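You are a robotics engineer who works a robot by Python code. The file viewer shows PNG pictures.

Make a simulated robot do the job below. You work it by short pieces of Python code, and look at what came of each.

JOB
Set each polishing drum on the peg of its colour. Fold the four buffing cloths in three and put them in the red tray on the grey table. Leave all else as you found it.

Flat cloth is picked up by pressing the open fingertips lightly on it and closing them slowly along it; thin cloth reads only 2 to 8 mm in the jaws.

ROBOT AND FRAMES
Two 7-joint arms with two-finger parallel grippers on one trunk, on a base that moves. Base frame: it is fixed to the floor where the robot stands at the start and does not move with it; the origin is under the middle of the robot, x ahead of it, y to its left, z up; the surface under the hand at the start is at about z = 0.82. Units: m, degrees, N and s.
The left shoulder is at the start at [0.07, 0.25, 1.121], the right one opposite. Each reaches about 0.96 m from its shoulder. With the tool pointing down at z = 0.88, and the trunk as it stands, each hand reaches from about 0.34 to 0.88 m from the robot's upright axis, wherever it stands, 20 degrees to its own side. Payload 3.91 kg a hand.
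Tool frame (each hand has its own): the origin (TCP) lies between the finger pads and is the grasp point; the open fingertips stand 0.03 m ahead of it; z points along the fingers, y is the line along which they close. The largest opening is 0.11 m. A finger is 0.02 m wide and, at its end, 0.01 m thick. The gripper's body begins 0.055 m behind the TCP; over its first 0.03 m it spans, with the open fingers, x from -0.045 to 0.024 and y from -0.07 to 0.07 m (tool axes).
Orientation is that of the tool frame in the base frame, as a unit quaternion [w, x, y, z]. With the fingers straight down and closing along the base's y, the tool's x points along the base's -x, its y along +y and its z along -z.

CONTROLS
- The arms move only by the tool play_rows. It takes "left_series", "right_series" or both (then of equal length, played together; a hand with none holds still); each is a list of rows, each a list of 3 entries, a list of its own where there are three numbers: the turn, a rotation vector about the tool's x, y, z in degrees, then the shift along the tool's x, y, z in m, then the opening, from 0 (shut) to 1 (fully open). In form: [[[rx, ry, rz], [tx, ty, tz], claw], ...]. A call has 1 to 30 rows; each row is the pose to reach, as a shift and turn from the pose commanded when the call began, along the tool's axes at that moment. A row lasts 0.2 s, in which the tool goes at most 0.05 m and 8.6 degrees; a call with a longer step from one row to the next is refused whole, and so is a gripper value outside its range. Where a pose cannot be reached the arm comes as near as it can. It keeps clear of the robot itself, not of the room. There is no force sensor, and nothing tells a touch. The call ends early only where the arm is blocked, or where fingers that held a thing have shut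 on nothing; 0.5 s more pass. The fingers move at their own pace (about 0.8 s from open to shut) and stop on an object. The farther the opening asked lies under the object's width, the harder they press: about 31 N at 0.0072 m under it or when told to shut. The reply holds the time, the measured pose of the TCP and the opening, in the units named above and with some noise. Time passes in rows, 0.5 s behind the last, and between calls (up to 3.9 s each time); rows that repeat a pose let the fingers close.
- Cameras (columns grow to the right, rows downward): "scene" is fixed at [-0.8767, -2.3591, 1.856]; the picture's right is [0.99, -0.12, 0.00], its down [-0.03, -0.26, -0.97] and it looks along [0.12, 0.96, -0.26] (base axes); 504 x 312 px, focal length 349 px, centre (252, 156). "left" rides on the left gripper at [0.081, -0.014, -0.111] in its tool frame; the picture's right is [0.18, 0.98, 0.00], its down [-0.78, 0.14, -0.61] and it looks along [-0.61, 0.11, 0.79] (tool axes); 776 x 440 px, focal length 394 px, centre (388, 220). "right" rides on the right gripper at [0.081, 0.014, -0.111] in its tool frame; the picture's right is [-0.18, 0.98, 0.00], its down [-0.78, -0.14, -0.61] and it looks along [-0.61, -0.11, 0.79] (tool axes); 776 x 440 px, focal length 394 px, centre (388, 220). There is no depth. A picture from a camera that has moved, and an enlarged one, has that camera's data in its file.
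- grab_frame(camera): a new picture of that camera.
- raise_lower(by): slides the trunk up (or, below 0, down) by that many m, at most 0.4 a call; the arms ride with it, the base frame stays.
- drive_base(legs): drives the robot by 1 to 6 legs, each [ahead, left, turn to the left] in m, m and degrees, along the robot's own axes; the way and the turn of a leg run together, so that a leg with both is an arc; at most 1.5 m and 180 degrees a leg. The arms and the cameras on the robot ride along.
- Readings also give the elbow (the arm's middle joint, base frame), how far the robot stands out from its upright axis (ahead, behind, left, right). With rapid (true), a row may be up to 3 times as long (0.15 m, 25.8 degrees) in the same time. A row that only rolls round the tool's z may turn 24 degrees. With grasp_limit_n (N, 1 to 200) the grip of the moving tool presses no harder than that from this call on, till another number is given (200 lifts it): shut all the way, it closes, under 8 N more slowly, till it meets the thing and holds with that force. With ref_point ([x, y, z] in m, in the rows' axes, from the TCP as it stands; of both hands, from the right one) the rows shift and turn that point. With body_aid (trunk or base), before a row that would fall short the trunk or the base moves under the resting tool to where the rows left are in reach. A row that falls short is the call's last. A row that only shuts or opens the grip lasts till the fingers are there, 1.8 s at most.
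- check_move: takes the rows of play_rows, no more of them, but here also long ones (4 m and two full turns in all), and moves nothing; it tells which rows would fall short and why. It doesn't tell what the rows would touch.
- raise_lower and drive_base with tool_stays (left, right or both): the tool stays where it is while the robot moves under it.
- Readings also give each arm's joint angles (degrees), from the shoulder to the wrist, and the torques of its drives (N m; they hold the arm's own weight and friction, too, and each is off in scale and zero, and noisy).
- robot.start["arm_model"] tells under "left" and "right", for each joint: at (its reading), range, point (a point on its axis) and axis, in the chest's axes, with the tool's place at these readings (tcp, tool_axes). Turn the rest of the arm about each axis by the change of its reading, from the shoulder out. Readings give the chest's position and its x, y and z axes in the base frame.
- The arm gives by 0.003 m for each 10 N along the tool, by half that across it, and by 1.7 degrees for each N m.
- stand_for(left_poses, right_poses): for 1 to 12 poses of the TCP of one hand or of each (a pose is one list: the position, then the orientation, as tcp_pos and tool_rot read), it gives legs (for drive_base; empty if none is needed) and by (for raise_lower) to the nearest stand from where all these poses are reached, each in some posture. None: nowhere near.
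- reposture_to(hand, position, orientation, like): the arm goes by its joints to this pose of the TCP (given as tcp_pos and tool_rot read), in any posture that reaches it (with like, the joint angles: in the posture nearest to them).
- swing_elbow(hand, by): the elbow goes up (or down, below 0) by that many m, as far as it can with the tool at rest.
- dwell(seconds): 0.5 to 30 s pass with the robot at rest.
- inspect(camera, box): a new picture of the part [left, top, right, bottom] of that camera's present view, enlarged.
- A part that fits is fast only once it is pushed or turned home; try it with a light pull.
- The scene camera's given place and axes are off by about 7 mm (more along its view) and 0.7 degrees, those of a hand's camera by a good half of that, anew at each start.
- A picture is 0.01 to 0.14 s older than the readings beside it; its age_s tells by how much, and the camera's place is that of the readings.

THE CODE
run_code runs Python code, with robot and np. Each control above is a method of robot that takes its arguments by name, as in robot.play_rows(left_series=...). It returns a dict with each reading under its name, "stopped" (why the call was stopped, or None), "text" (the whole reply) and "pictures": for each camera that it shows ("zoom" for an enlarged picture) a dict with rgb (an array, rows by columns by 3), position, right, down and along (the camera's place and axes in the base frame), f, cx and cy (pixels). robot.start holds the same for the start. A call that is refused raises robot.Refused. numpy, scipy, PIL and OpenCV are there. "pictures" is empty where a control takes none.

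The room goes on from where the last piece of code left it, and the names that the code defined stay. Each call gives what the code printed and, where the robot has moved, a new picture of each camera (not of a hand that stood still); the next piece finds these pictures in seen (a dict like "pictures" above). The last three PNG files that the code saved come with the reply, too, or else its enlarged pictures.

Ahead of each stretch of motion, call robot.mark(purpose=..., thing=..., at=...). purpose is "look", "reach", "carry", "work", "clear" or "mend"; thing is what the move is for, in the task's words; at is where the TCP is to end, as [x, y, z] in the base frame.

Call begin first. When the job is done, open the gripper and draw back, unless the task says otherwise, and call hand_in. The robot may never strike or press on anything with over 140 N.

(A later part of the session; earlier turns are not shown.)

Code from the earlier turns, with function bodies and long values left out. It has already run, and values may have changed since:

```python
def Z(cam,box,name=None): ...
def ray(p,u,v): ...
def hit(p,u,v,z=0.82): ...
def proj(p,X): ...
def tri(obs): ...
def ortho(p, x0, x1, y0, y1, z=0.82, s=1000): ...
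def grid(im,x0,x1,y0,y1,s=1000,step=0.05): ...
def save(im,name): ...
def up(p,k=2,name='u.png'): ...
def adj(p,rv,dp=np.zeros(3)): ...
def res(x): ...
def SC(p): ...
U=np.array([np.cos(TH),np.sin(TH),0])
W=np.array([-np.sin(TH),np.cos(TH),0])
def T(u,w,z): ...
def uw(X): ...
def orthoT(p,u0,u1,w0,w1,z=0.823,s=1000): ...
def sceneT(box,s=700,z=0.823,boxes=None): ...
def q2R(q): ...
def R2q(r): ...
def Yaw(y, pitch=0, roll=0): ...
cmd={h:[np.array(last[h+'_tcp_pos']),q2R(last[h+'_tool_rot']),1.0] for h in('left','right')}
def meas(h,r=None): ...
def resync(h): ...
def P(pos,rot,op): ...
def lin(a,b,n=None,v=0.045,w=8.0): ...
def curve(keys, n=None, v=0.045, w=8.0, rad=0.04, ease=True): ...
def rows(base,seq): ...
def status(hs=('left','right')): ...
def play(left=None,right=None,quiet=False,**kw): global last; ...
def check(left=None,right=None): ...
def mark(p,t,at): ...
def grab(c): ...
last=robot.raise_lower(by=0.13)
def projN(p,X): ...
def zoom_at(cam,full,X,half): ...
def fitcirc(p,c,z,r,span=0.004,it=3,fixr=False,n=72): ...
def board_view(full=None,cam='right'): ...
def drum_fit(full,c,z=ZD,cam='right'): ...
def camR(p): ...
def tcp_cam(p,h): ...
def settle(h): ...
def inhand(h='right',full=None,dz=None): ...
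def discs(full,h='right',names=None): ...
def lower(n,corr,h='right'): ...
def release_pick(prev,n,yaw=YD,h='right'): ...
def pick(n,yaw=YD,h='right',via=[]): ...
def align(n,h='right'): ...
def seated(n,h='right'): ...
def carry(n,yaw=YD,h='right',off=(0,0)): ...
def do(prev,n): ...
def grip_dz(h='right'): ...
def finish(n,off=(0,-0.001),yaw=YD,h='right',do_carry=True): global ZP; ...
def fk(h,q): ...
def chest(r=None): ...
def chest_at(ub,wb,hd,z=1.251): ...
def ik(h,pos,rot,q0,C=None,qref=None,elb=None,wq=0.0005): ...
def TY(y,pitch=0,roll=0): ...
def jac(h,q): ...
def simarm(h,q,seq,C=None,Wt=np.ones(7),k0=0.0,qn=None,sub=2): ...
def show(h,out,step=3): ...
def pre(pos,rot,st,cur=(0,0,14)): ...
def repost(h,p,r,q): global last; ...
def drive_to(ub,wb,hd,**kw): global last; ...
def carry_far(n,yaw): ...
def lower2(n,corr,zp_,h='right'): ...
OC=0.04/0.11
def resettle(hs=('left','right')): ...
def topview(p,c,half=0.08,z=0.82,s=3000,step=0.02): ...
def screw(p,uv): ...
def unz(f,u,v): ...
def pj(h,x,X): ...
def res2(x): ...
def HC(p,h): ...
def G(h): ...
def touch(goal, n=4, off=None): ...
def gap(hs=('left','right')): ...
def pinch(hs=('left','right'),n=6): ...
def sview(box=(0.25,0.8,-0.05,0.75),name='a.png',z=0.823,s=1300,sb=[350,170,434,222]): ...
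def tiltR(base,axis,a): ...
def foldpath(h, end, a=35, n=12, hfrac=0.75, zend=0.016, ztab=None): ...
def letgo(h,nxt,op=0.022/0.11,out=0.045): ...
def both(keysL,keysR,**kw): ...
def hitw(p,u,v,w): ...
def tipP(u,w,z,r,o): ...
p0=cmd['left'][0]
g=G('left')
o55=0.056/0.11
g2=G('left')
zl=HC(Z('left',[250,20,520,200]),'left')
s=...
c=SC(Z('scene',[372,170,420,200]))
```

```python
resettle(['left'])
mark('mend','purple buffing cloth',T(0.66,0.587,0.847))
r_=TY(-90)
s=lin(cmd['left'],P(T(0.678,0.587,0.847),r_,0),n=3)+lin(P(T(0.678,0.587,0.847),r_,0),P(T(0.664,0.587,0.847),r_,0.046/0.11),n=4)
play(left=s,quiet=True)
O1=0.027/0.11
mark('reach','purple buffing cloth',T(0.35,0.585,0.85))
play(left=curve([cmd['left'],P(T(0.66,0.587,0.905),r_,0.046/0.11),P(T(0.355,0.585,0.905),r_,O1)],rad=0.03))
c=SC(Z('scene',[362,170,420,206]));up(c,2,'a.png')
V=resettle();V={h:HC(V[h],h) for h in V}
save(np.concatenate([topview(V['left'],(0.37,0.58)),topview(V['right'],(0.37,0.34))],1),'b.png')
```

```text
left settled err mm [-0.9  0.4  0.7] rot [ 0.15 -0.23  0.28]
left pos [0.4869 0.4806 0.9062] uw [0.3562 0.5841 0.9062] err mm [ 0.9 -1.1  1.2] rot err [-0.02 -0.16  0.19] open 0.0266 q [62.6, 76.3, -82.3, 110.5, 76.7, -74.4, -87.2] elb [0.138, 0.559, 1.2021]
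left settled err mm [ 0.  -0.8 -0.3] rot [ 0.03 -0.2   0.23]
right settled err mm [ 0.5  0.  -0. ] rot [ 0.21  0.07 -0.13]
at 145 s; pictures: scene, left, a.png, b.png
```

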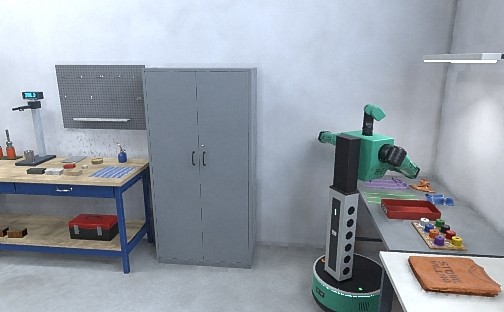

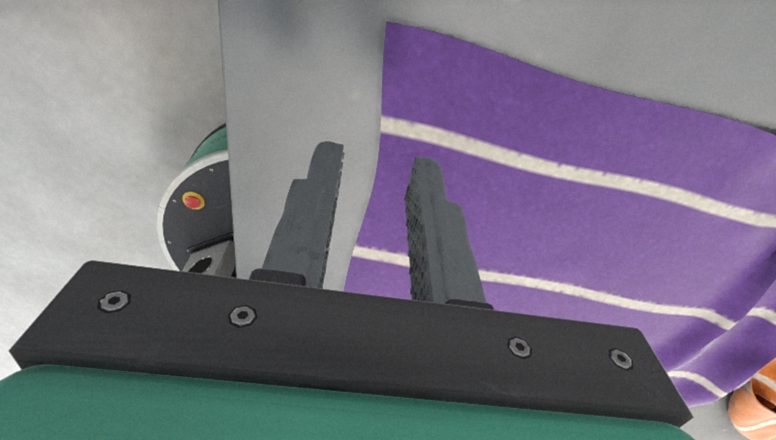

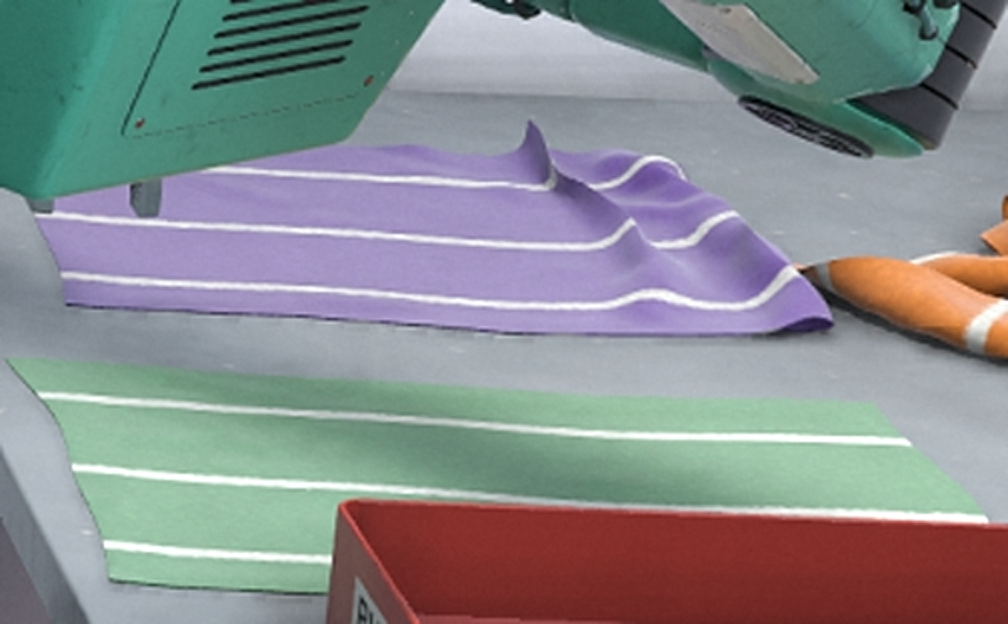

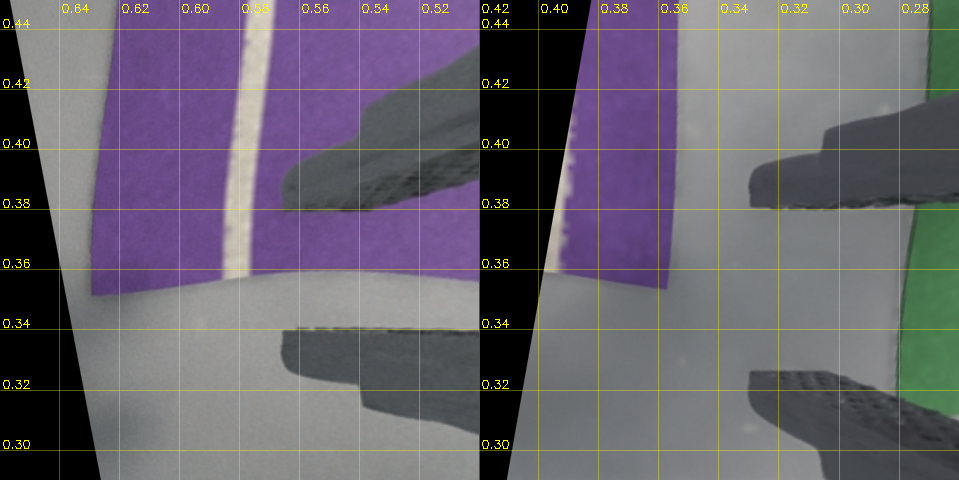

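```python
mark('reach','purple buffing cloth',T(0.3715,0.374,0.847))
g_=touch({'left':P(T(0.3705,0.596,0.848),TY(-90),O1),'right':P(T(0.3715,0.374,0.847),TY(-90),O1)})
a=Z('left',[280,90,480,250]);b=Z('right',[290,90,490,250])
```

```text
left at [0.3703 0.5963 0.8481] err mm [-0.2  0.3  0.1] open 0.0266 tq [14.36, 8.97, 9.1, 2.56] elb [0.03 0.58 1.18]
right at [0.3709 0.3743 0.8474] err mm [-0.6  0.3  0.4] open 0.0265 tq [25.06, -7.32, 5.68, 3.83] elb [0.59 0.07 1.05]
at 146 s; pictures: scene, right, left, 339_zoom.png, 340_zoom.png
```

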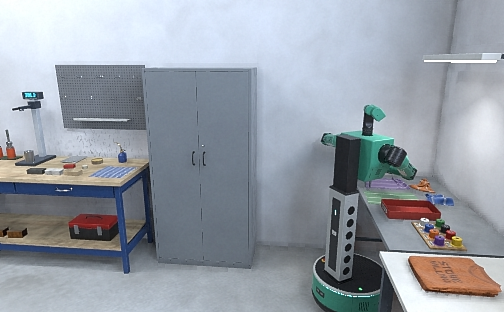

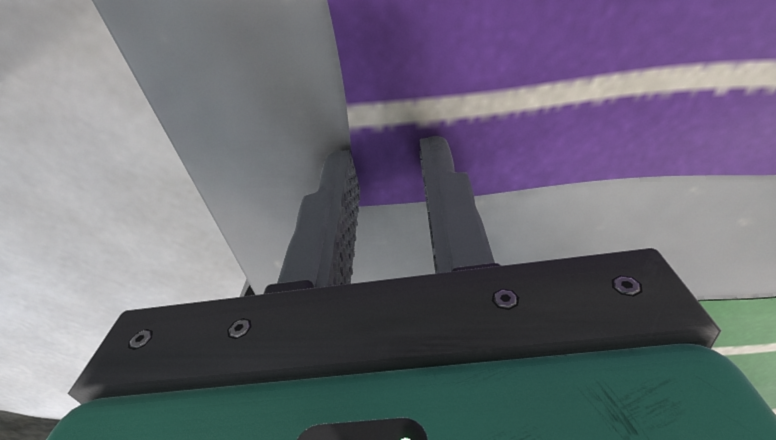

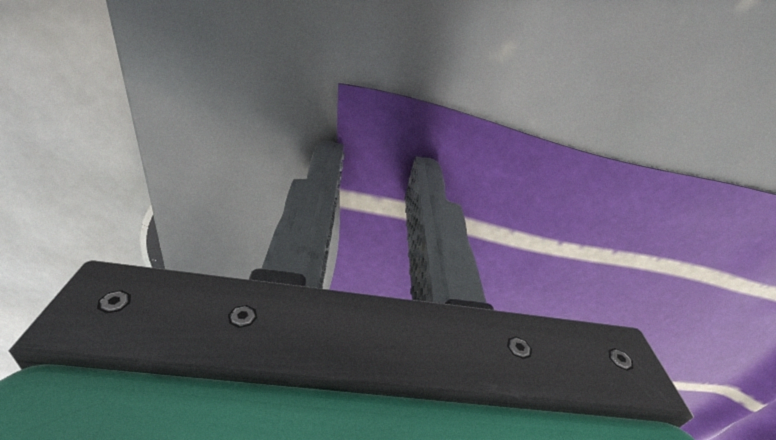

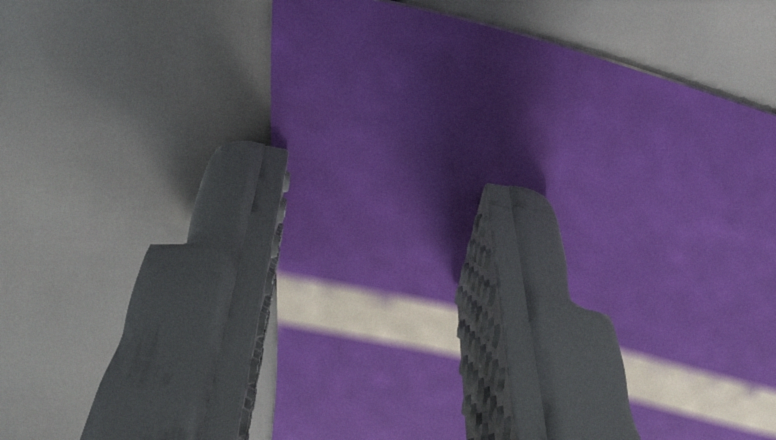

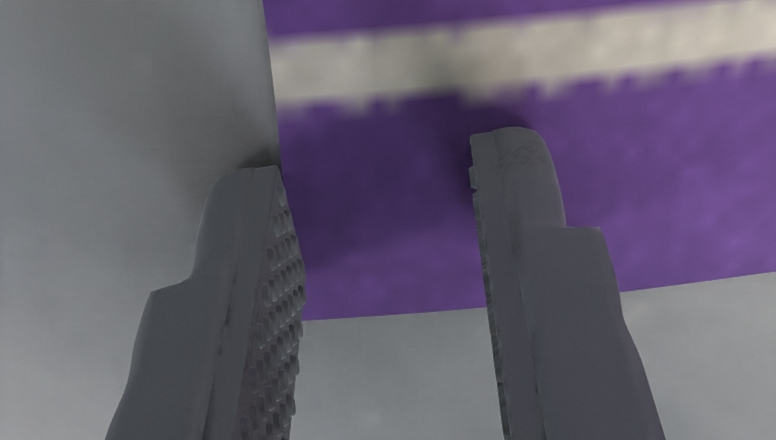

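```python
play(left=[P(cmd['left'][0]+T(0,0,-0.0028),TY(-90),O1)],right=[P(cmd['right'][0]+T(0.0015,0,-0.0022),TY(-90),O1)],quiet=True)
g_=gap()
if min(g_.values())>0.0009:
    mark('work','purple buffing cloth',cmd['right'][0]);pinch(n=4)
a=Z('left',[280,90,480,250]);b=Z('right',[290,90,490,250])
```

```text
left at [0.3705 0.5963 0.8479] err mm [-0.   0.3  2.7] open 0.0266 tq [12.49, 7.93, 7.75, 1.59] elb [0.03 0.58 1.18]
right at [0.3715 0.3738 0.8472] err mm [-1.5 -0.2  2.4] open 0.0265 tq [24.19, -6.08, 5.14, 3.61] elb [0.59 0.07 1.05]
left at [0.3706 0.5966 0.8481] err mm [0.1 0.6 2.9] open 0.0 tq [12.23, 8.42, 6.97, 1.68] elb [0.03 0.58 1.18]
right at [0.3721 0.3742 0.8474] err mm [-0.9  0.2  2.6] open 0.0 tq [22.98, -6.43, 4.13, 3.05] elb [0.59 0.07 1.05]
at 152 s; pictures: scene, right, left, 348_zoom.png, 349_zoom.png
```

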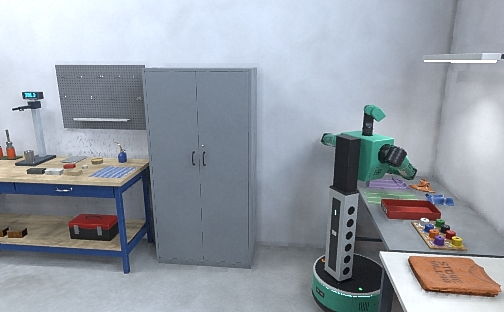

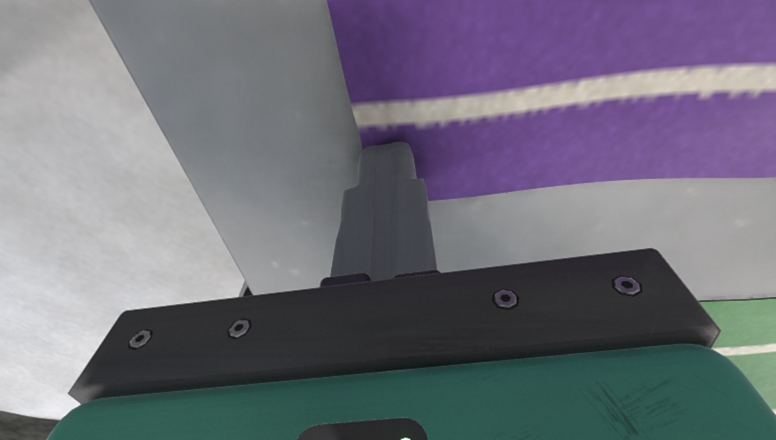

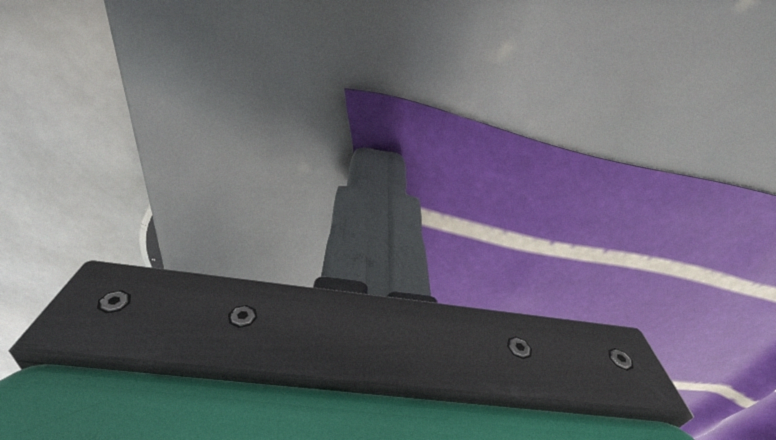

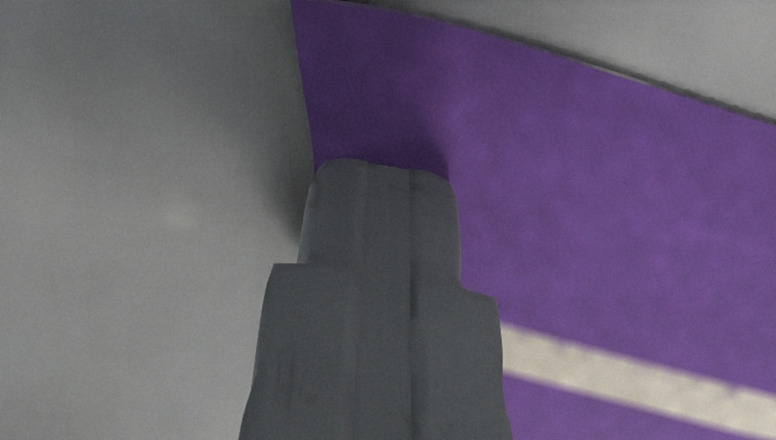

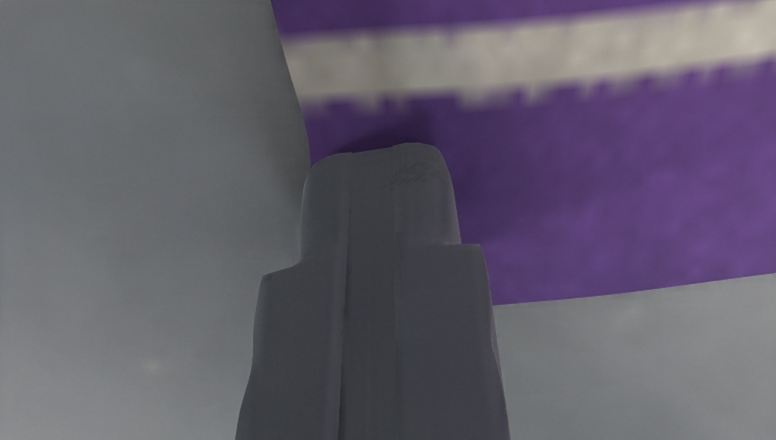

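```python
mark('mend','purple buffing cloth',T(0.386,0.374,0.845))
def hop(h,goal,up_=0.012):
    a=cmd[h];return [P(a[0]+[0,0,up_*0.7],a[1],a[2]),P((a[0]+goal[0])/2+[0,0,up_],goal[1],goal[2]*0.6),P(goal[0]+[0,0,up_],goal[1],goal[2]),P(goal[0]+[0,0,0.005],goal[1],goal[2]),goal]
play(left=hop('left',P(T(0.384,0.596,0.8457),TY(-90),OC)),right=hop('right',P(T(0.386,0.374,0.845),TY(-90),OC)),quiet=True)
g_=gap()
mark('work','purple buffing cloth',cmd['right'][0]);pinch()
a=Z('left',[280,90,480,250]);b=Z('right',[290,90,490,250])
```

```text
left at [0.3838 0.597  0.848 ] err mm [-0.2  1.   2.3] open 0.04 tq [13.09, 7.61, 7.2, 1.5] elb [0.04 0.58 1.18]
right at [0.3855 0.3741 0.8475] err mm [-0.5  0.1  2.5] open 0.0403 tq [23.87, -6.93, 5.03, 2.81] elb [0.59 0.07 1.05]
left at [0.3843 0.5966 0.848 ] err mm [0.3 0.6 2.3] open 0.0023 tq [12.08, 8.14, 6.71, 2.12] elb [0.04 0.58 1.18]
right at [0.3844 0.3741 0.8473] err mm [-1.6  0.1  2.3] open 0.0025 tq [23.66, -7.23, 5.25, 3.59] elb [0.59 0.07 1.05]
at 156 s; pictures: scene, right, left, 357_zoom.png, 358_zoom.png
```

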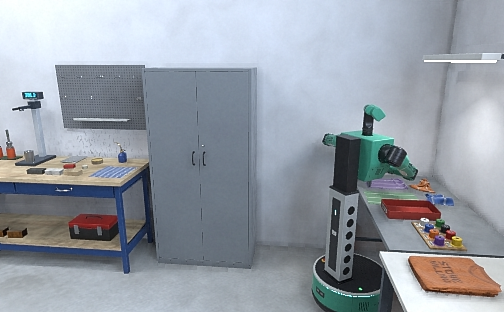

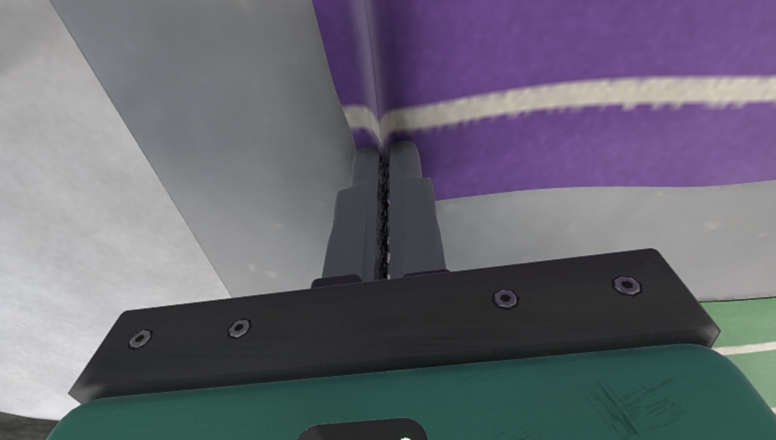

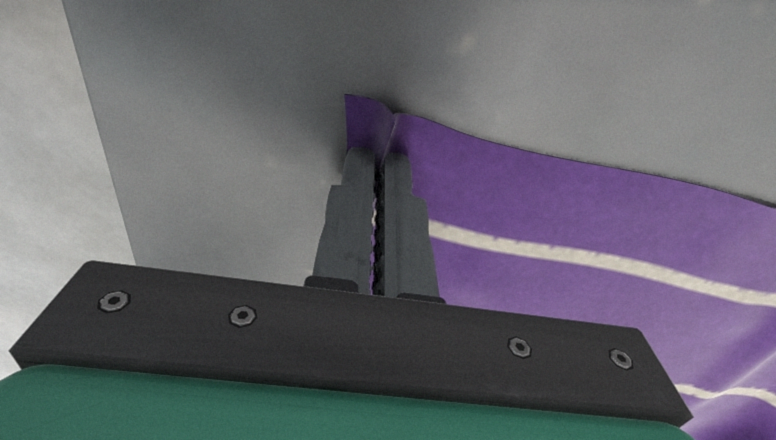

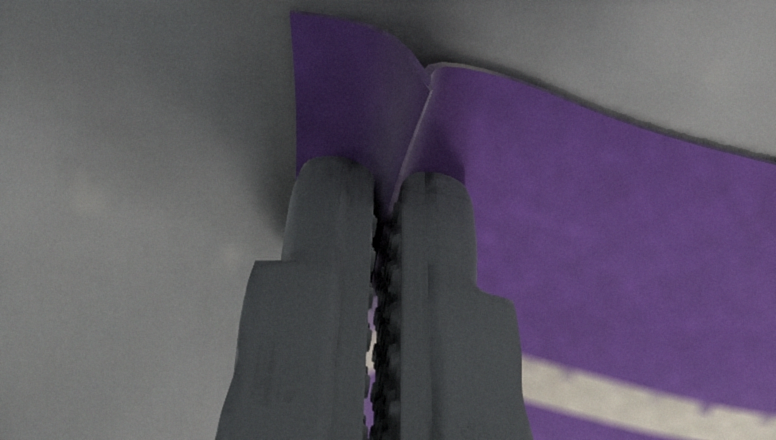

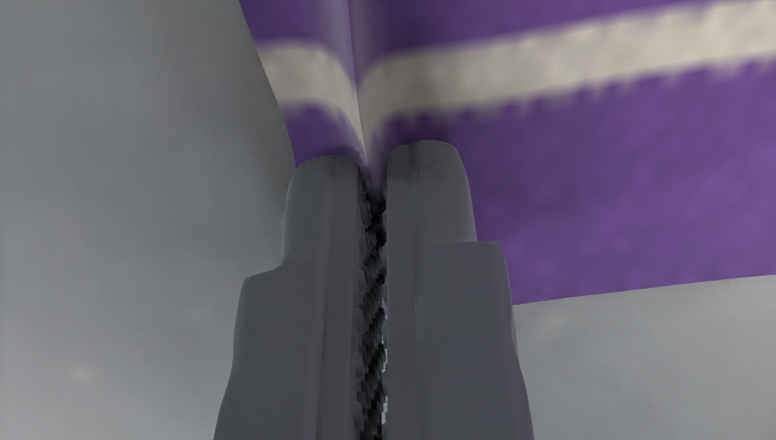

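```python
dd=T(-0.08,-0.035,0.018)
sL=curve([cmd['left'],P(cmd['left'][0]+T(-0.01,-0.004,0.018),TY(-90),0),P(cmd['left'][0]+dd,TY(-90),0)],n=6,rad=0.01)
sR=curve([cmd['right'],P(cmd['right'][0]+T(-0.01,-0.004,0.018),TY(-90),0),P(cmd['right'][0]+dd,TY(-90),0)],n=6,rad=0.01)
show('right',simarm('right',last['right_joint angles'],sR),3);show('left',simarm('left',last['left_joint angles'],sL),3)
t=robot.check_move(left_series=rows(cmd['left'],sL),right_series=rows(cmd['right'],sR))['text'];print(t)
if t.startswith('every'):
    mark('work','purple buffing cloth',sR[-1][0]);play(left=sL,right=sR)
    c=SC(Z('scene',[356,170,414,206]));up(c,2,'a.png');sview(name='b.png')
```

```text
r 0 [  59  -16  -92   78 -121   90   37] elb [0.59 0.07 1.05] err 0.0
  r 3 [  57  -18  -94   83 -122   92   44] elb [0.58 0.07 1.05] err 0.0
  r 5 [  56  -19  -95   85 -123   93   47] elb [0.57 0.08 1.04] err 0.0
  l 0 [ 62  70 -87 103  75 -70 -88] elb [0.03 0.59 1.18] err 0.0
  l 3 [ 61  77 -88 111  73 -68 -86] elb [-0.01  0.58  1.2 ] err 0.0
  l 5 [ 59  81 -88 115  72 -67 -85] elb [-0.03  0.57  1.21] err 0.0
every row is in reach
left pos [0.4319 0.4708 0.8654] uw [0.3052 0.5613 0.8654] err mm [1.2 0.  1.7] rot err [0.13 0.39 0.35] open 0.0023 q [58.7, 81.1, -87.3, 115.3, 72.5, -67.2, -85.1] elb [0.1051, 0.556, 1.2091]
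right pos [0.378  0.2554 0.8633] uw [0.305  0.3393 0.8633] err mm [-0.9  0.5  0.3] rot err [0.   0.   0.03] open 0.0023 q [62.9, -20.7, -100.5, 84.7, -115.3, 87.4, 51.3] elb [0.5848, -0.0529, 1.0802]
at 159 s; pictures: scene, right, left, a.png, b.png
```

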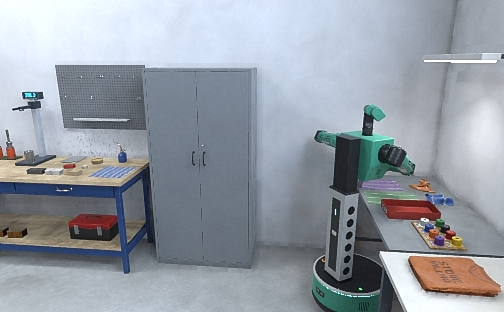

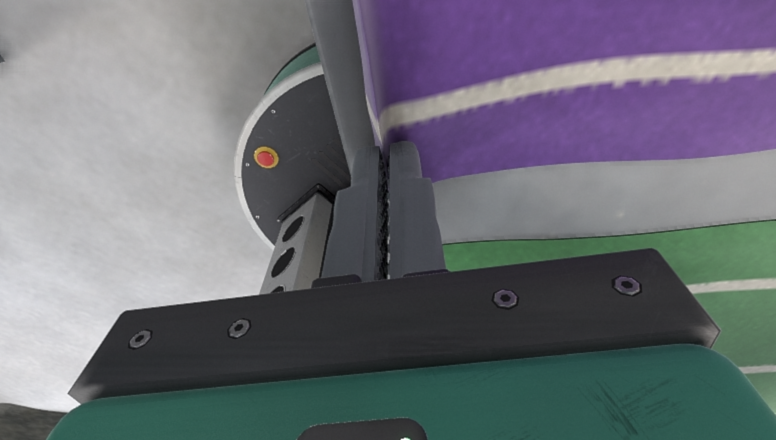

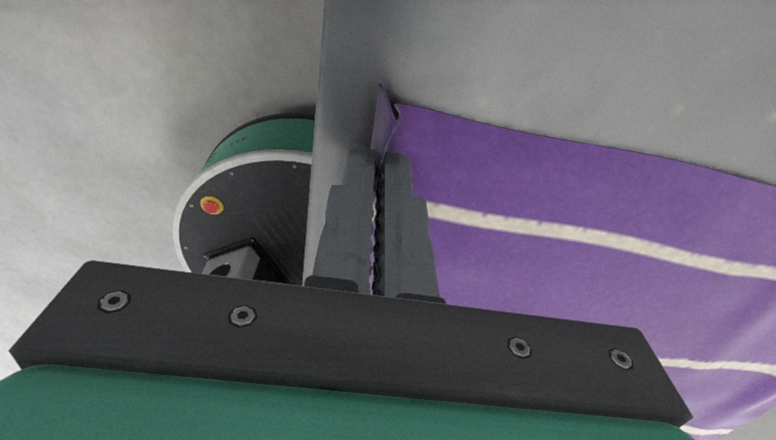

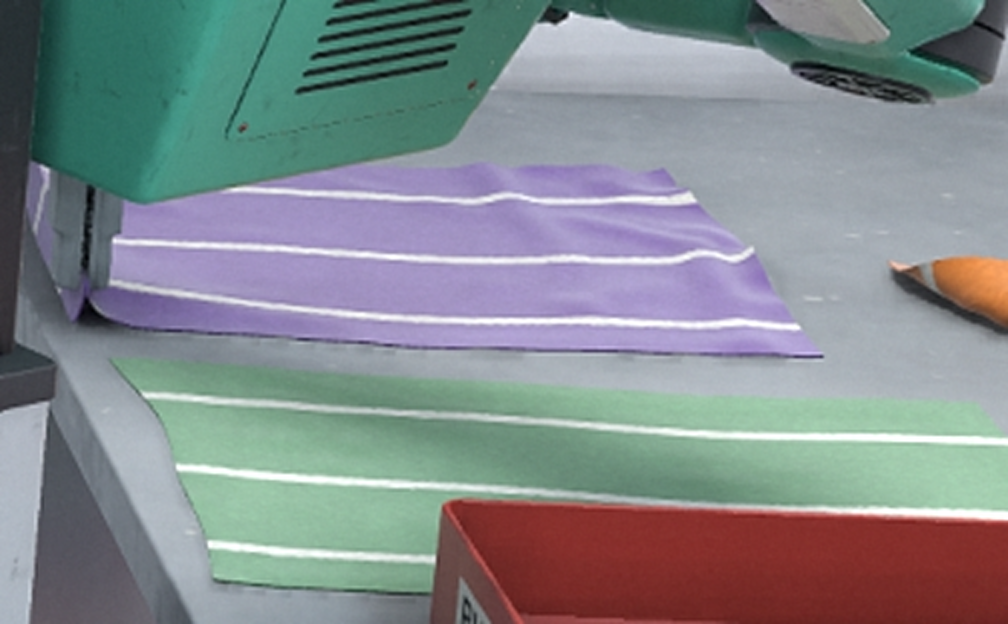

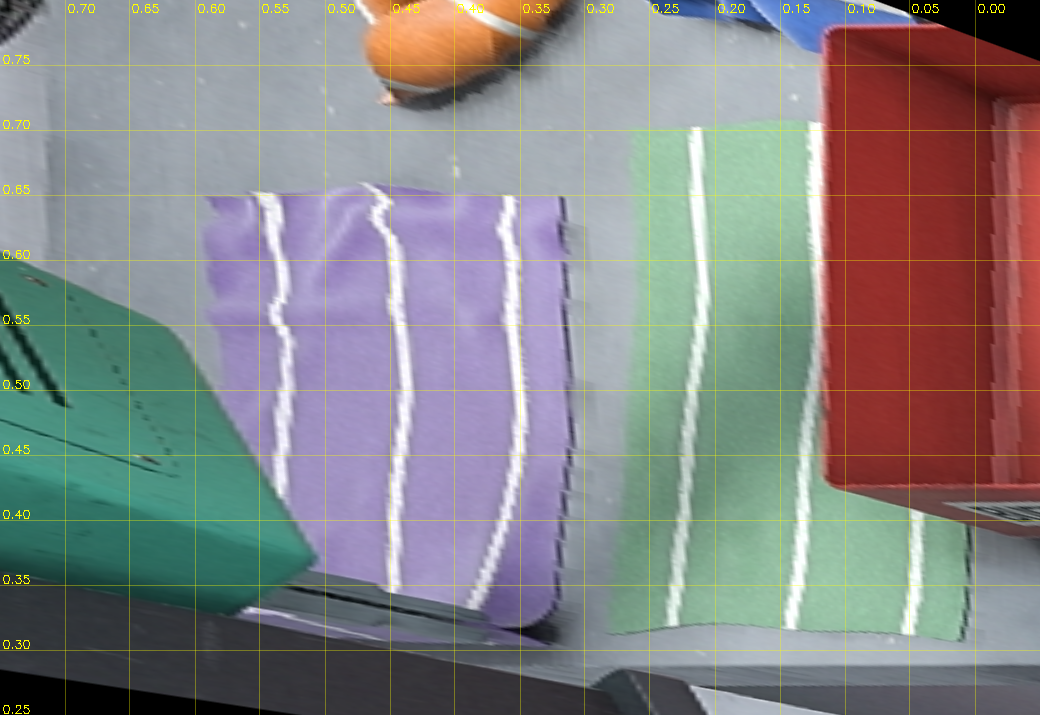

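```python
sR=foldpath('right',(0.475,0.335),a=0,n=10,zend=0.009,ztab=0.8173);sL=foldpath('left',(0.466,0.557),a=0,n=10,zend=0.009,ztab=0.818)
mark('work','purple buffing cloth',sR[-1][0])
O2=0.05/0.11
assert play(left=sL,right=sR)
a=Z('left',[280,60,520,240]);save(a['rgb'],'a.png')
mark('clear','purple buffing cloth',sR[-1][0])
play(left=[P(sL[-1][0],TY(-90),O2)],right=[P(sR[-1][0],TY(-90),O2)],quiet=True)
c=SC(Z('scene',[366,172,406,197]));up(c,2,'c.png');a=Z('left',[280,60,520,240]);save(a['rgb'],'b.png')
```

```text
left pos [0.5885 0.4278 0.8598] uw [0.4675 0.5575 0.8598] err mm [1.6 0.1 2.8] rot err [-0.02 -0.16  0.19] open 0.0023 q [63.8, 58.8, -85.0, 98.7, 73.6, -74.8, -81.5] elb [0.2489, 0.5431, 1.154]
right pos [0.5413 0.2107 0.8571] uw [0.4742 0.3354 0.8571] err mm [-0.6  0.6  0.8] rot err [ 0.    0.   -0.13] open 0.0025 q [67.4, -4.8, -96.7, 85.4, -112.4, 83.8, 35.9] elb [0.658, -0.1398, 1.096]
at 162 s; pictures: scene, right, left, a.png, c.png, b.png
```

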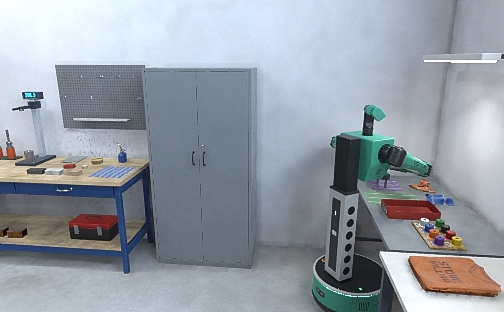

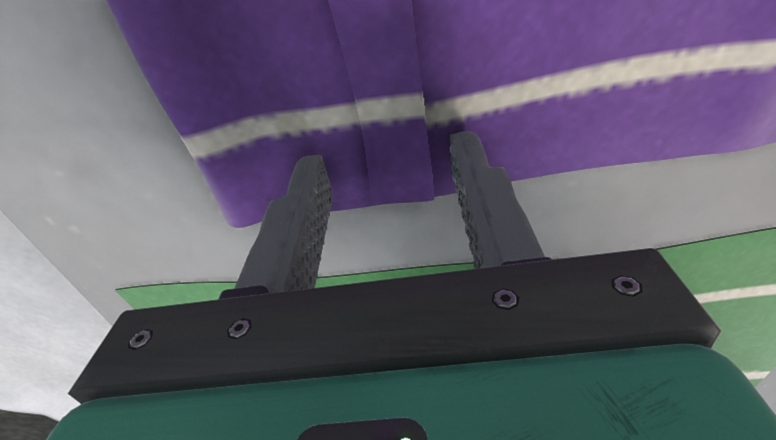

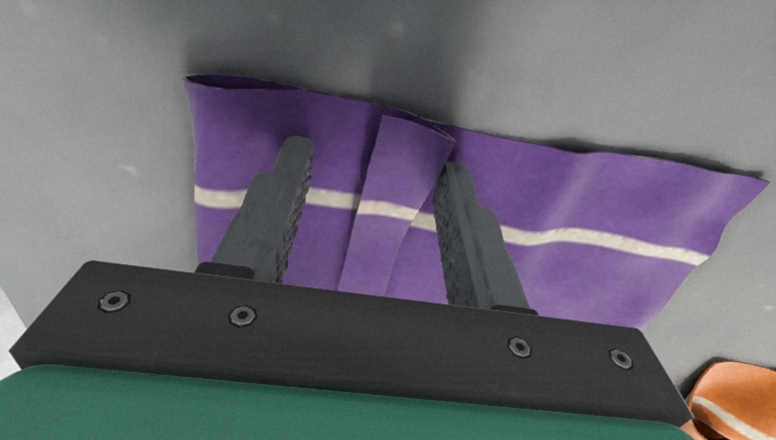

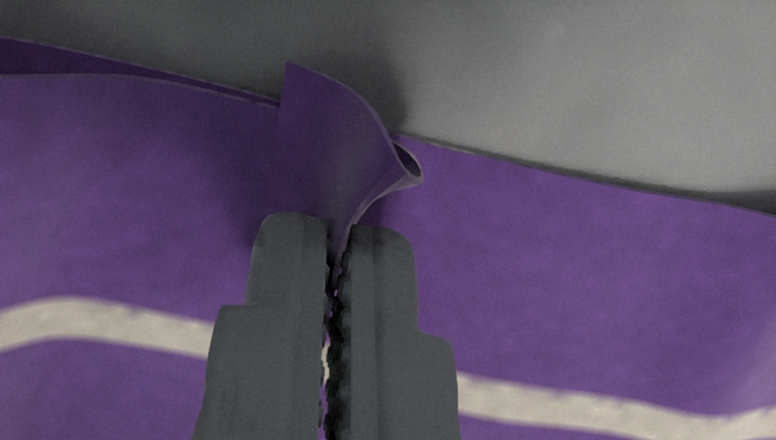

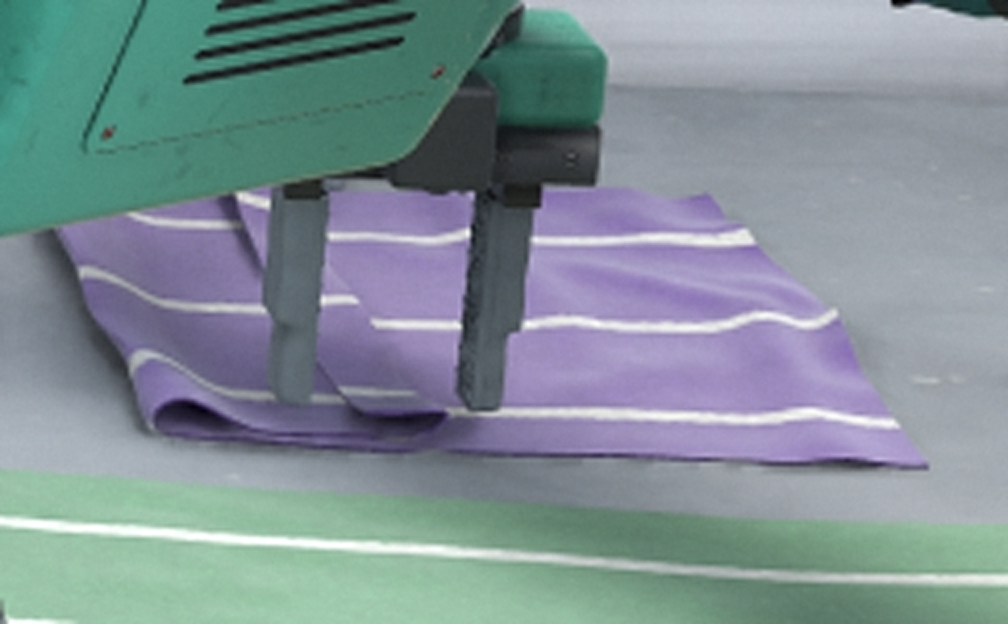

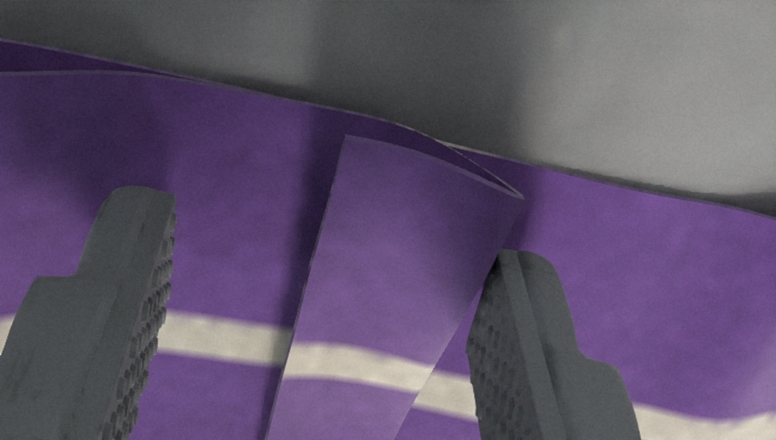

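```python
gl=G('left');gr=G('right')
for z in(0.829,):
    print('L edge',uw(hit(gl,372,160,z)),'hinge',uw(hit(gl,443,165,z)),'crease',uw(hit(gl,193,150,0.826)))
    print('R edge',uw(hit(gr,366,165,z)),'hinge',uw(hit(gr,431,165,z)),'crease',uw(hit(gr,210,185,0.826)))
print(uw(hitw(c,358/2,412/2,0.318)),uw(hitw(c,446/2,412/2,0.318)),uw(hitw(c,358/2,441/2,0.318)),uw(hitw(c,152/2,415/2,0.318)),uw(hitw(c,925/2,466/2,0.318)))
gap()
```

```text
L edge [0.46337451 0.56426547 0.829     ] hinge [0.49117322 0.56718133 0.829     ] crease [0.39428473 0.55416087 0.826     ]
R edge [0.46529807 0.33910586 0.829     ] hinge [0.49101761 0.33461489 0.829     ] crease [0.39722528 0.33929214 0.826     ]
[0.46253362 0.318      0.83355315] [0.49064275 0.318      0.83466638] [0.46345847 0.318      0.82334326] [0.39656339 0.318      0.82987841] [0.64450444 0.318      0.82180917]
left at [0.466  0.5576 0.8568] err mm [-0.   0.6 -0.2] open 0.05 tq [17.96, 7.44, 9.32, 3.37] elb [0.11 0.59 1.15]
right at [0.4739 0.3353 0.8563] err mm [-1.1  0.3 -0. ] open 0.0502 tq [29.8, -4.57, 7.38, 2.74] elb [0.67 0.02 1.1 ]
at 162 s; pictures: none, as the robot has not moved
```

```python
def fingerP(c,r,op,side):
    # pose at which the inner tip corner of the finger on that side (along tool y) stands at c
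    return P(np.array(c)-r.apply([0,side*op/2,0.03]),r,op/0.11)
def scoop(h,ue,w,zt,dirn,base,op=0.055):
    # ue: the hem's free edge; dirn: +1 if the flap was folded toward +u
    side=-dirn*np.sign(base.apply([0,1,0])@U)
    pts=[(-0.016,0.0085,8),(-0.012,0.008,16),(-0.006,0.0077,24),(0.006,0.0075,25),(0.017,0.013,25),(0.029,0.021,25),(0.046,0.026,22),(0.066,0.028,16)]
    return [fingerP(T(ue+dirn*a,w,zt+z),tiltR(base,W,-dirn*t),op,side) for a,z,t in pts]
sL=scoop('left',0.4635,0.557,0.818,1,TY(-90));sR=scoop('right',0.4655,0.335,0.8173,1,TY(-90))
print(sR[3][1].apply([0,0,1])@U,uw(sR[0][0]))
a,b=both([sL[-1],P(T(0.617,0.568,0.90),TY(-90),OC)],[sR[-1],P(T(0.625,0.336,0.90),TY(-90),OC)],v=0.035)
sL+=a;sR+=b
t=robot.check_move(left_series=rows(cmd['left'],sL),right_series=rows(cmd['right'],sR))['text'];print(t)
mark('work','purple buffing cloth',sR[-1][0]);play(left=sL,right=sR)
c=SC(Z('scene',[366,172,406,197]));up(c,2,'c.png')
```

```text
0.42261826174069955 [0.47255718 0.335      0.8593353 ]
every row is in reach
left pos [0.7372 0.4022 0.9021] uw [0.618  0.5686 0.9021] err mm [1.1 0.3 2.1] rot err [-0.14  0.18  0.03] open 0.0418 q [71.9, 39.4, -83.5, 75.4, 77.8, -81.6, -87.0] elb [0.3778, 0.4882, 1.1541]
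right pos [0.6866 0.1759 0.9003] uw [0.6237 0.3368 0.9003] err mm [-1.1  1.1  0.3] rot err [0.02 0.16 0.1 ] open 0.0389 q [74.3, 4.4, -92.8, 79.4, -104.9, 83.1, 19.2] elb [0.6969, -0.194, 1.1419]
at 165 s; pictures: scene, right, left, c.png
```

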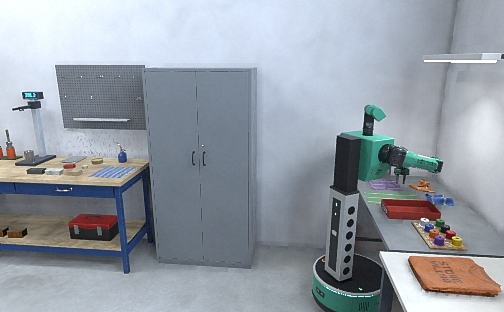

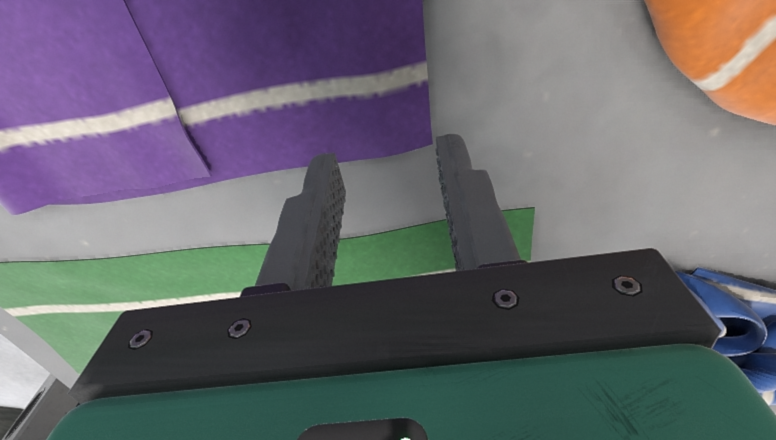

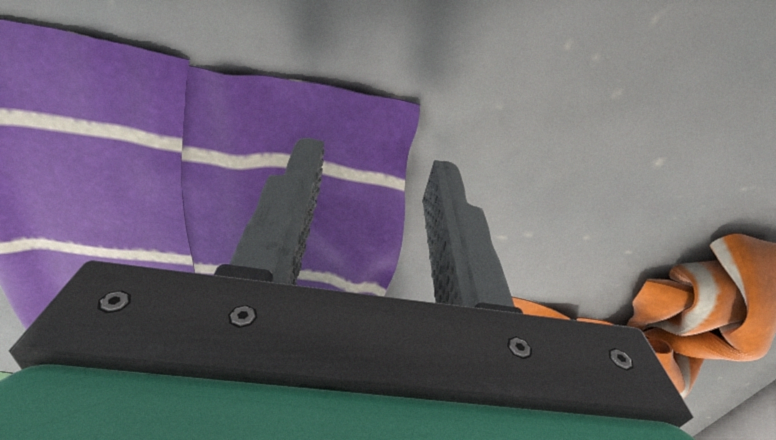

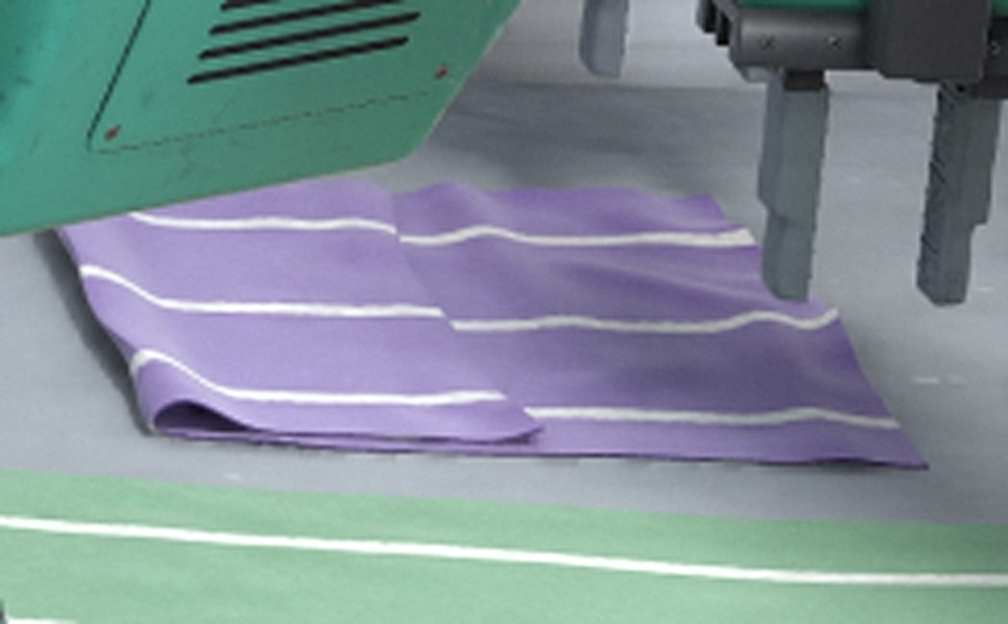

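```python
V=resettle();V={h:HC(V[h],h) for h in V}
box=(0.36,0.70,0.26,0.64)
save(np.concatenate([grid(orthoT(V[h],*box,s=1800,z=0.818),*box,s=1800,step=0.02) for h in('left','right')],1),'a.png')
print('L corner',uw(hit(V['left'],419,101,0.819)),uw(hit(V['left'],412,140,0.819)),'flap',uw(hit(V['left'],189,62,0.822)),'R corner',uw(hit(V['right'],432,146,0.8175)),'flap',uw(hit(V['right'],211,177,0.822)))
```

```text
left settled err mm [0.2 0.9 0.5] rot [-0.15  0.07  0.03]
right settled err mm [-0.5  0.6 -0.1] rot [0.05 0.06 0.04]
L corner [0.63504051 0.58222707 0.819     ] [0.6362939  0.56105687 0.819     ] flap [0.52730463 0.5819091  0.822     ] R corner [0.64447839 0.31500363 0.8175    ] flap [0.52008645 0.31925522 0.822     ]
at 165 s; pictures: a.png
```

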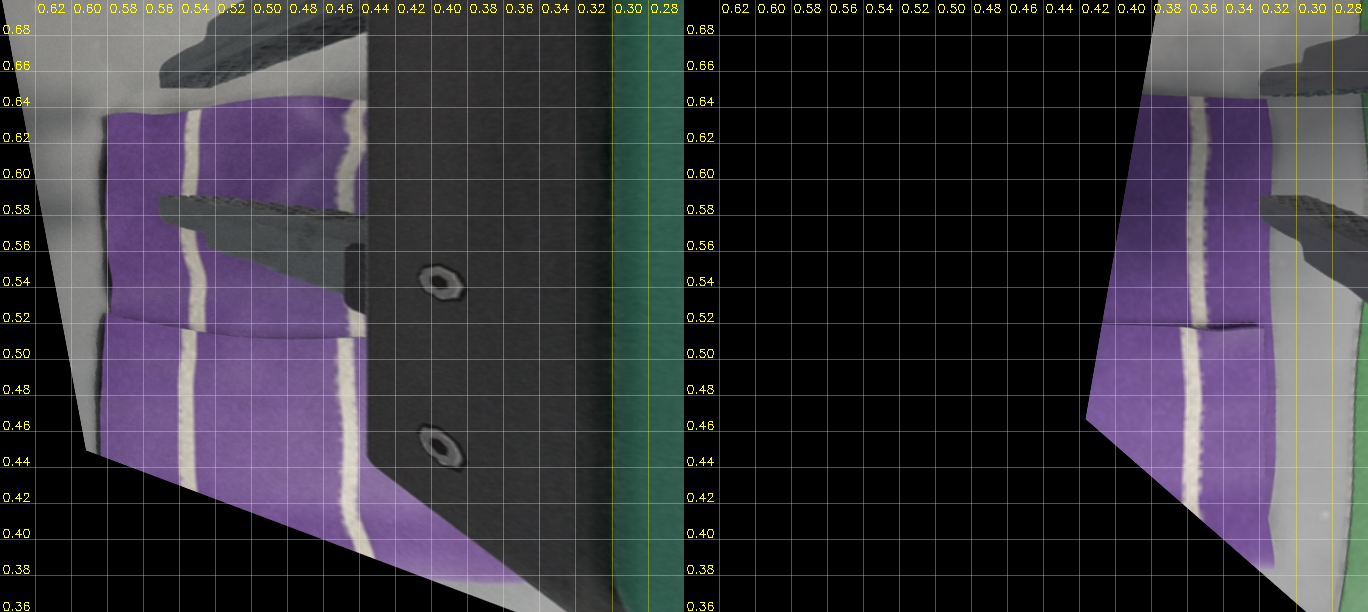

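```python
mark('reach','purple buffing cloth',T(0.620,0.332,0.845))
g_=touch({'left':P(T(0.611,0.564,0.8455),TY(-90),OC),'right':P(T(0.620,0.332,0.845),TY(-90),OC)})
assert min(g_.values())>0.0009
mark('work','purple buffing cloth',cmd['right'][0]);pinch()
assert min(last['left_opening'],last['right_opening'])>0.0012
sR=foldpath('right',(0.470,0.333),a=0,n=10,zend=0.011,ztab=0.8173);sL=foldpath('left',(0.474,0.565),a=0,n=10,zend=0.011,ztab=0.818)
mark('work','purple buffing cloth',sR[-1][0])
assert play(left=sL+[P(sL[-1][0],TY(-90),O2)],right=sR+[P(sR[-1][0],TY(-90),O2)])
c=SC(Z('scene',[366,172,406,197]));up(c,2,'c.png')
```

```text
left at [0.6111 0.5641 0.8477] err mm [0.1 0.1 2.2] open 0.0389 tq [22.57, 4.28, 7.24, 1.2] elb [0.25 0.56 1.13]
right at [0.6197 0.3319 0.8483] err mm [-0.3 -0.1  3.3] open 0.0389 tq [29.55, -1.95, 4.5, 1.67] elb [ 0.71 -0.02  1.12]
left at [0.6112 0.5639 0.8477] err mm [ 0.2 -0.1  2.2] open 0.0023 tq [21.76, 4.19, 7.51, 1.5] elb [0.25 0.56 1.13]
right at [0.6193 0.3322 0.8484] err mm [-0.7  0.2  3.4] open 0.0023 tq [31.05, -1.06, 5.03, 1.48] elb [ 0.71 -0.02  1.12]
left pos [0.5973 0.4329 0.8598] uw [0.4748 0.5645 0.8598] err mm [ 0.7 -0.6  0.8] rot err [-0.25 -0.05  0.03] open 0.05 q [65.4, 58.0, -86.4, 96.7, 74.7, -74.3, -82.7] elb [0.256, 0.5419, 1.1568]
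right pos [0.5358 0.2091 0.8589] uw [0.4693 0.3325 0.8589] err mm [-0.8 -0.3  0.6] rot err [-0.14  0.18  0.1 ] open 0.0497 q [68.0, -4.9, -97.4, 86.3, -111.8, 83.6, 36.9] elb [0.6589, -0.1391, 1.1]
at 172 s; pictures: scene, right, left, c.png
```

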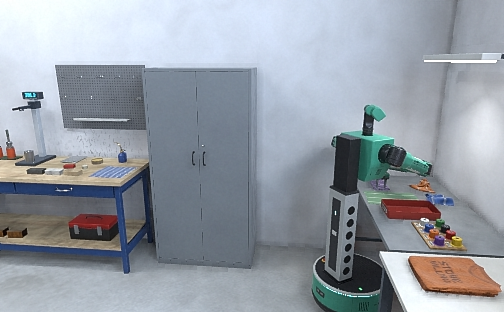

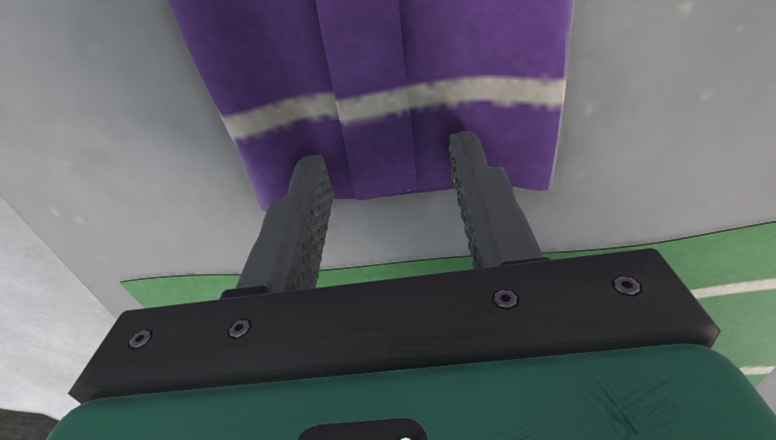

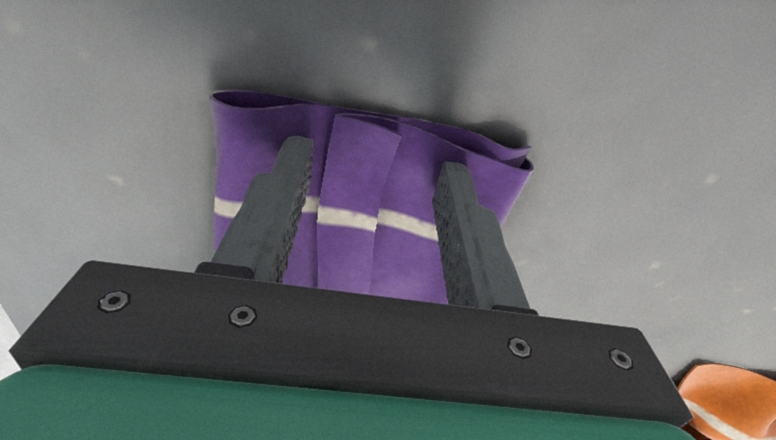

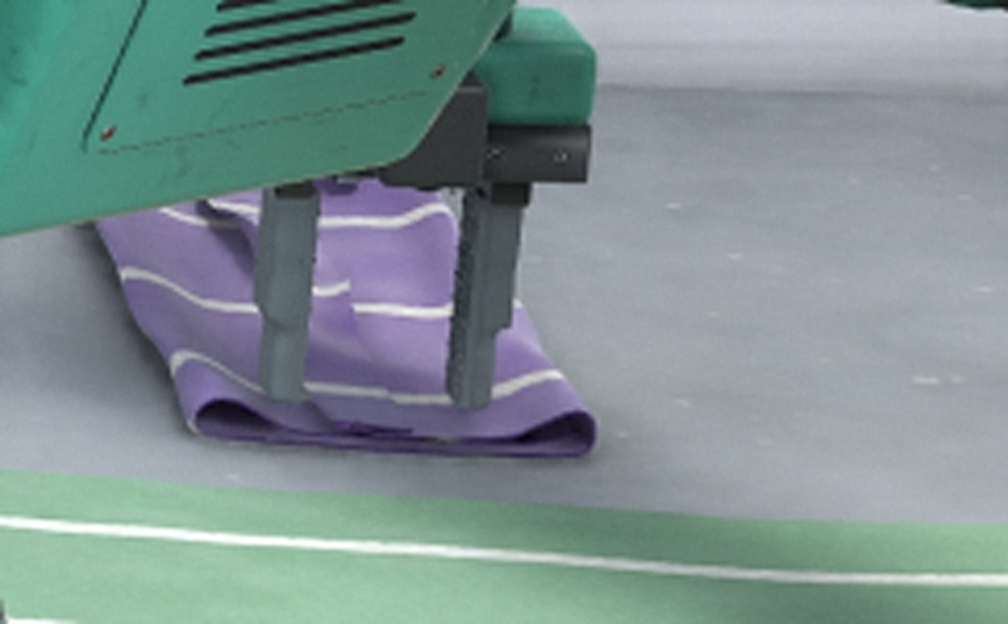

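```python
gl=G('left');gr=G('right')
eL=uw(hit(gl,388,178,0.829));eR=uw(hit(gr,412,160,0.825));print(eL,uw(hit(gl,325,165,0.827)),eR,uw(hit(gr,348,160,0.824)))
gap()
def scoop(h,ue,w,zt,dirn,base,op=0.055,z0=0.0075):
    side=-dirn*np.sign(base.apply([0,1,0])@U)
    pts=[(-0.014,z0+0.002,8),(-0.009,z0+0.0008,16),(-0.004,z0,23),(0.006,z0,25),(0.016,z0+0.006,25),(0.028,z0+0.014,25),(0.045,z0+0.021,22),(0.066,z0+0.026,16)]
    return [fingerP(T(ue+dirn*a,w,zt+z),tiltR(base,W,-dirn*t),op,side) for a,z,t in pts]
sL=scoop('left',eL[0],0.565,0.818,-1,TY(-90));sR=scoop('right',eR[0],0.345,0.817,-1,TY(-90),z0=0.0075)
sR=sR[:2]+[sR[2]]*3+sR[3:]
sL+=lin(sL[-1],P(T(0.42,0.57,0.915),TY(-90),OC),n=4)
sR+=lin(sR[-1],P(T(0.40,0.345,0.90),TY(-90),OC),n=2)
sL+=[sL[-1]]*(len(sR)-len(sL));sR+=[sR[-1]]*(len(sL)-len(sR))
t=robot.check_move(left_series=rows(cmd['left'],sL),right_series=rows(cmd['right'],sR))['text'];print(t)
if t.startswith('every'):
    mark('work','purple buffing cloth',sR[-1][0]);play(left=sL,right=sR)
    c=SC(Z('scene',[366,172,406,197]));up(c,2,'c.png')
```

```text
[0.47923814 0.56373408 0.829     ] [0.45341983 0.56396634 0.827     ] [0.47947296 0.33179429 0.825     ] [0.45308536 0.33576201 0.824     ]
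left at [0.474  0.5648 0.8582] err mm [ 0.  -0.2 -0.8] open 0.05 tq [18.51, 7.1, 9.46, 2.5] elb [0.12 0.59 1.16]
right at [0.4697 0.3322 0.8581] err mm [-0.3 -0.8 -0.2] open 0.0497 tq [31.28, -3.71, 7.97, 2.91] elb [0.67 0.02 1.1 ]
every row is in reach
left pos [0.5459 0.4512 0.9161] uw [0.4205 0.5699 0.9161] err mm [ 0.5 -0.3  1.1] rot err [ 0.13  0.39 -0.13] open 0.0398 q [68.6, 67.5, -85.2, 106.5, 77.6, -78.3, -83.2] elb [0.2001, 0.557, 1.1899]
right pos [0.4698 0.2388 0.9001] uw [0.3981 0.3454 0.9001] err mm [-1.8  0.8  0.1] rot err [ 0.32 -0.04 -0.22] open 0.04 q [70.4, -12.2, -96.9, 87.8, -109.5, 86.5, 45.0] elb [0.6391, -0.093, 1.1189]
at 175 s; pictures: scene, right, left, c.png
```

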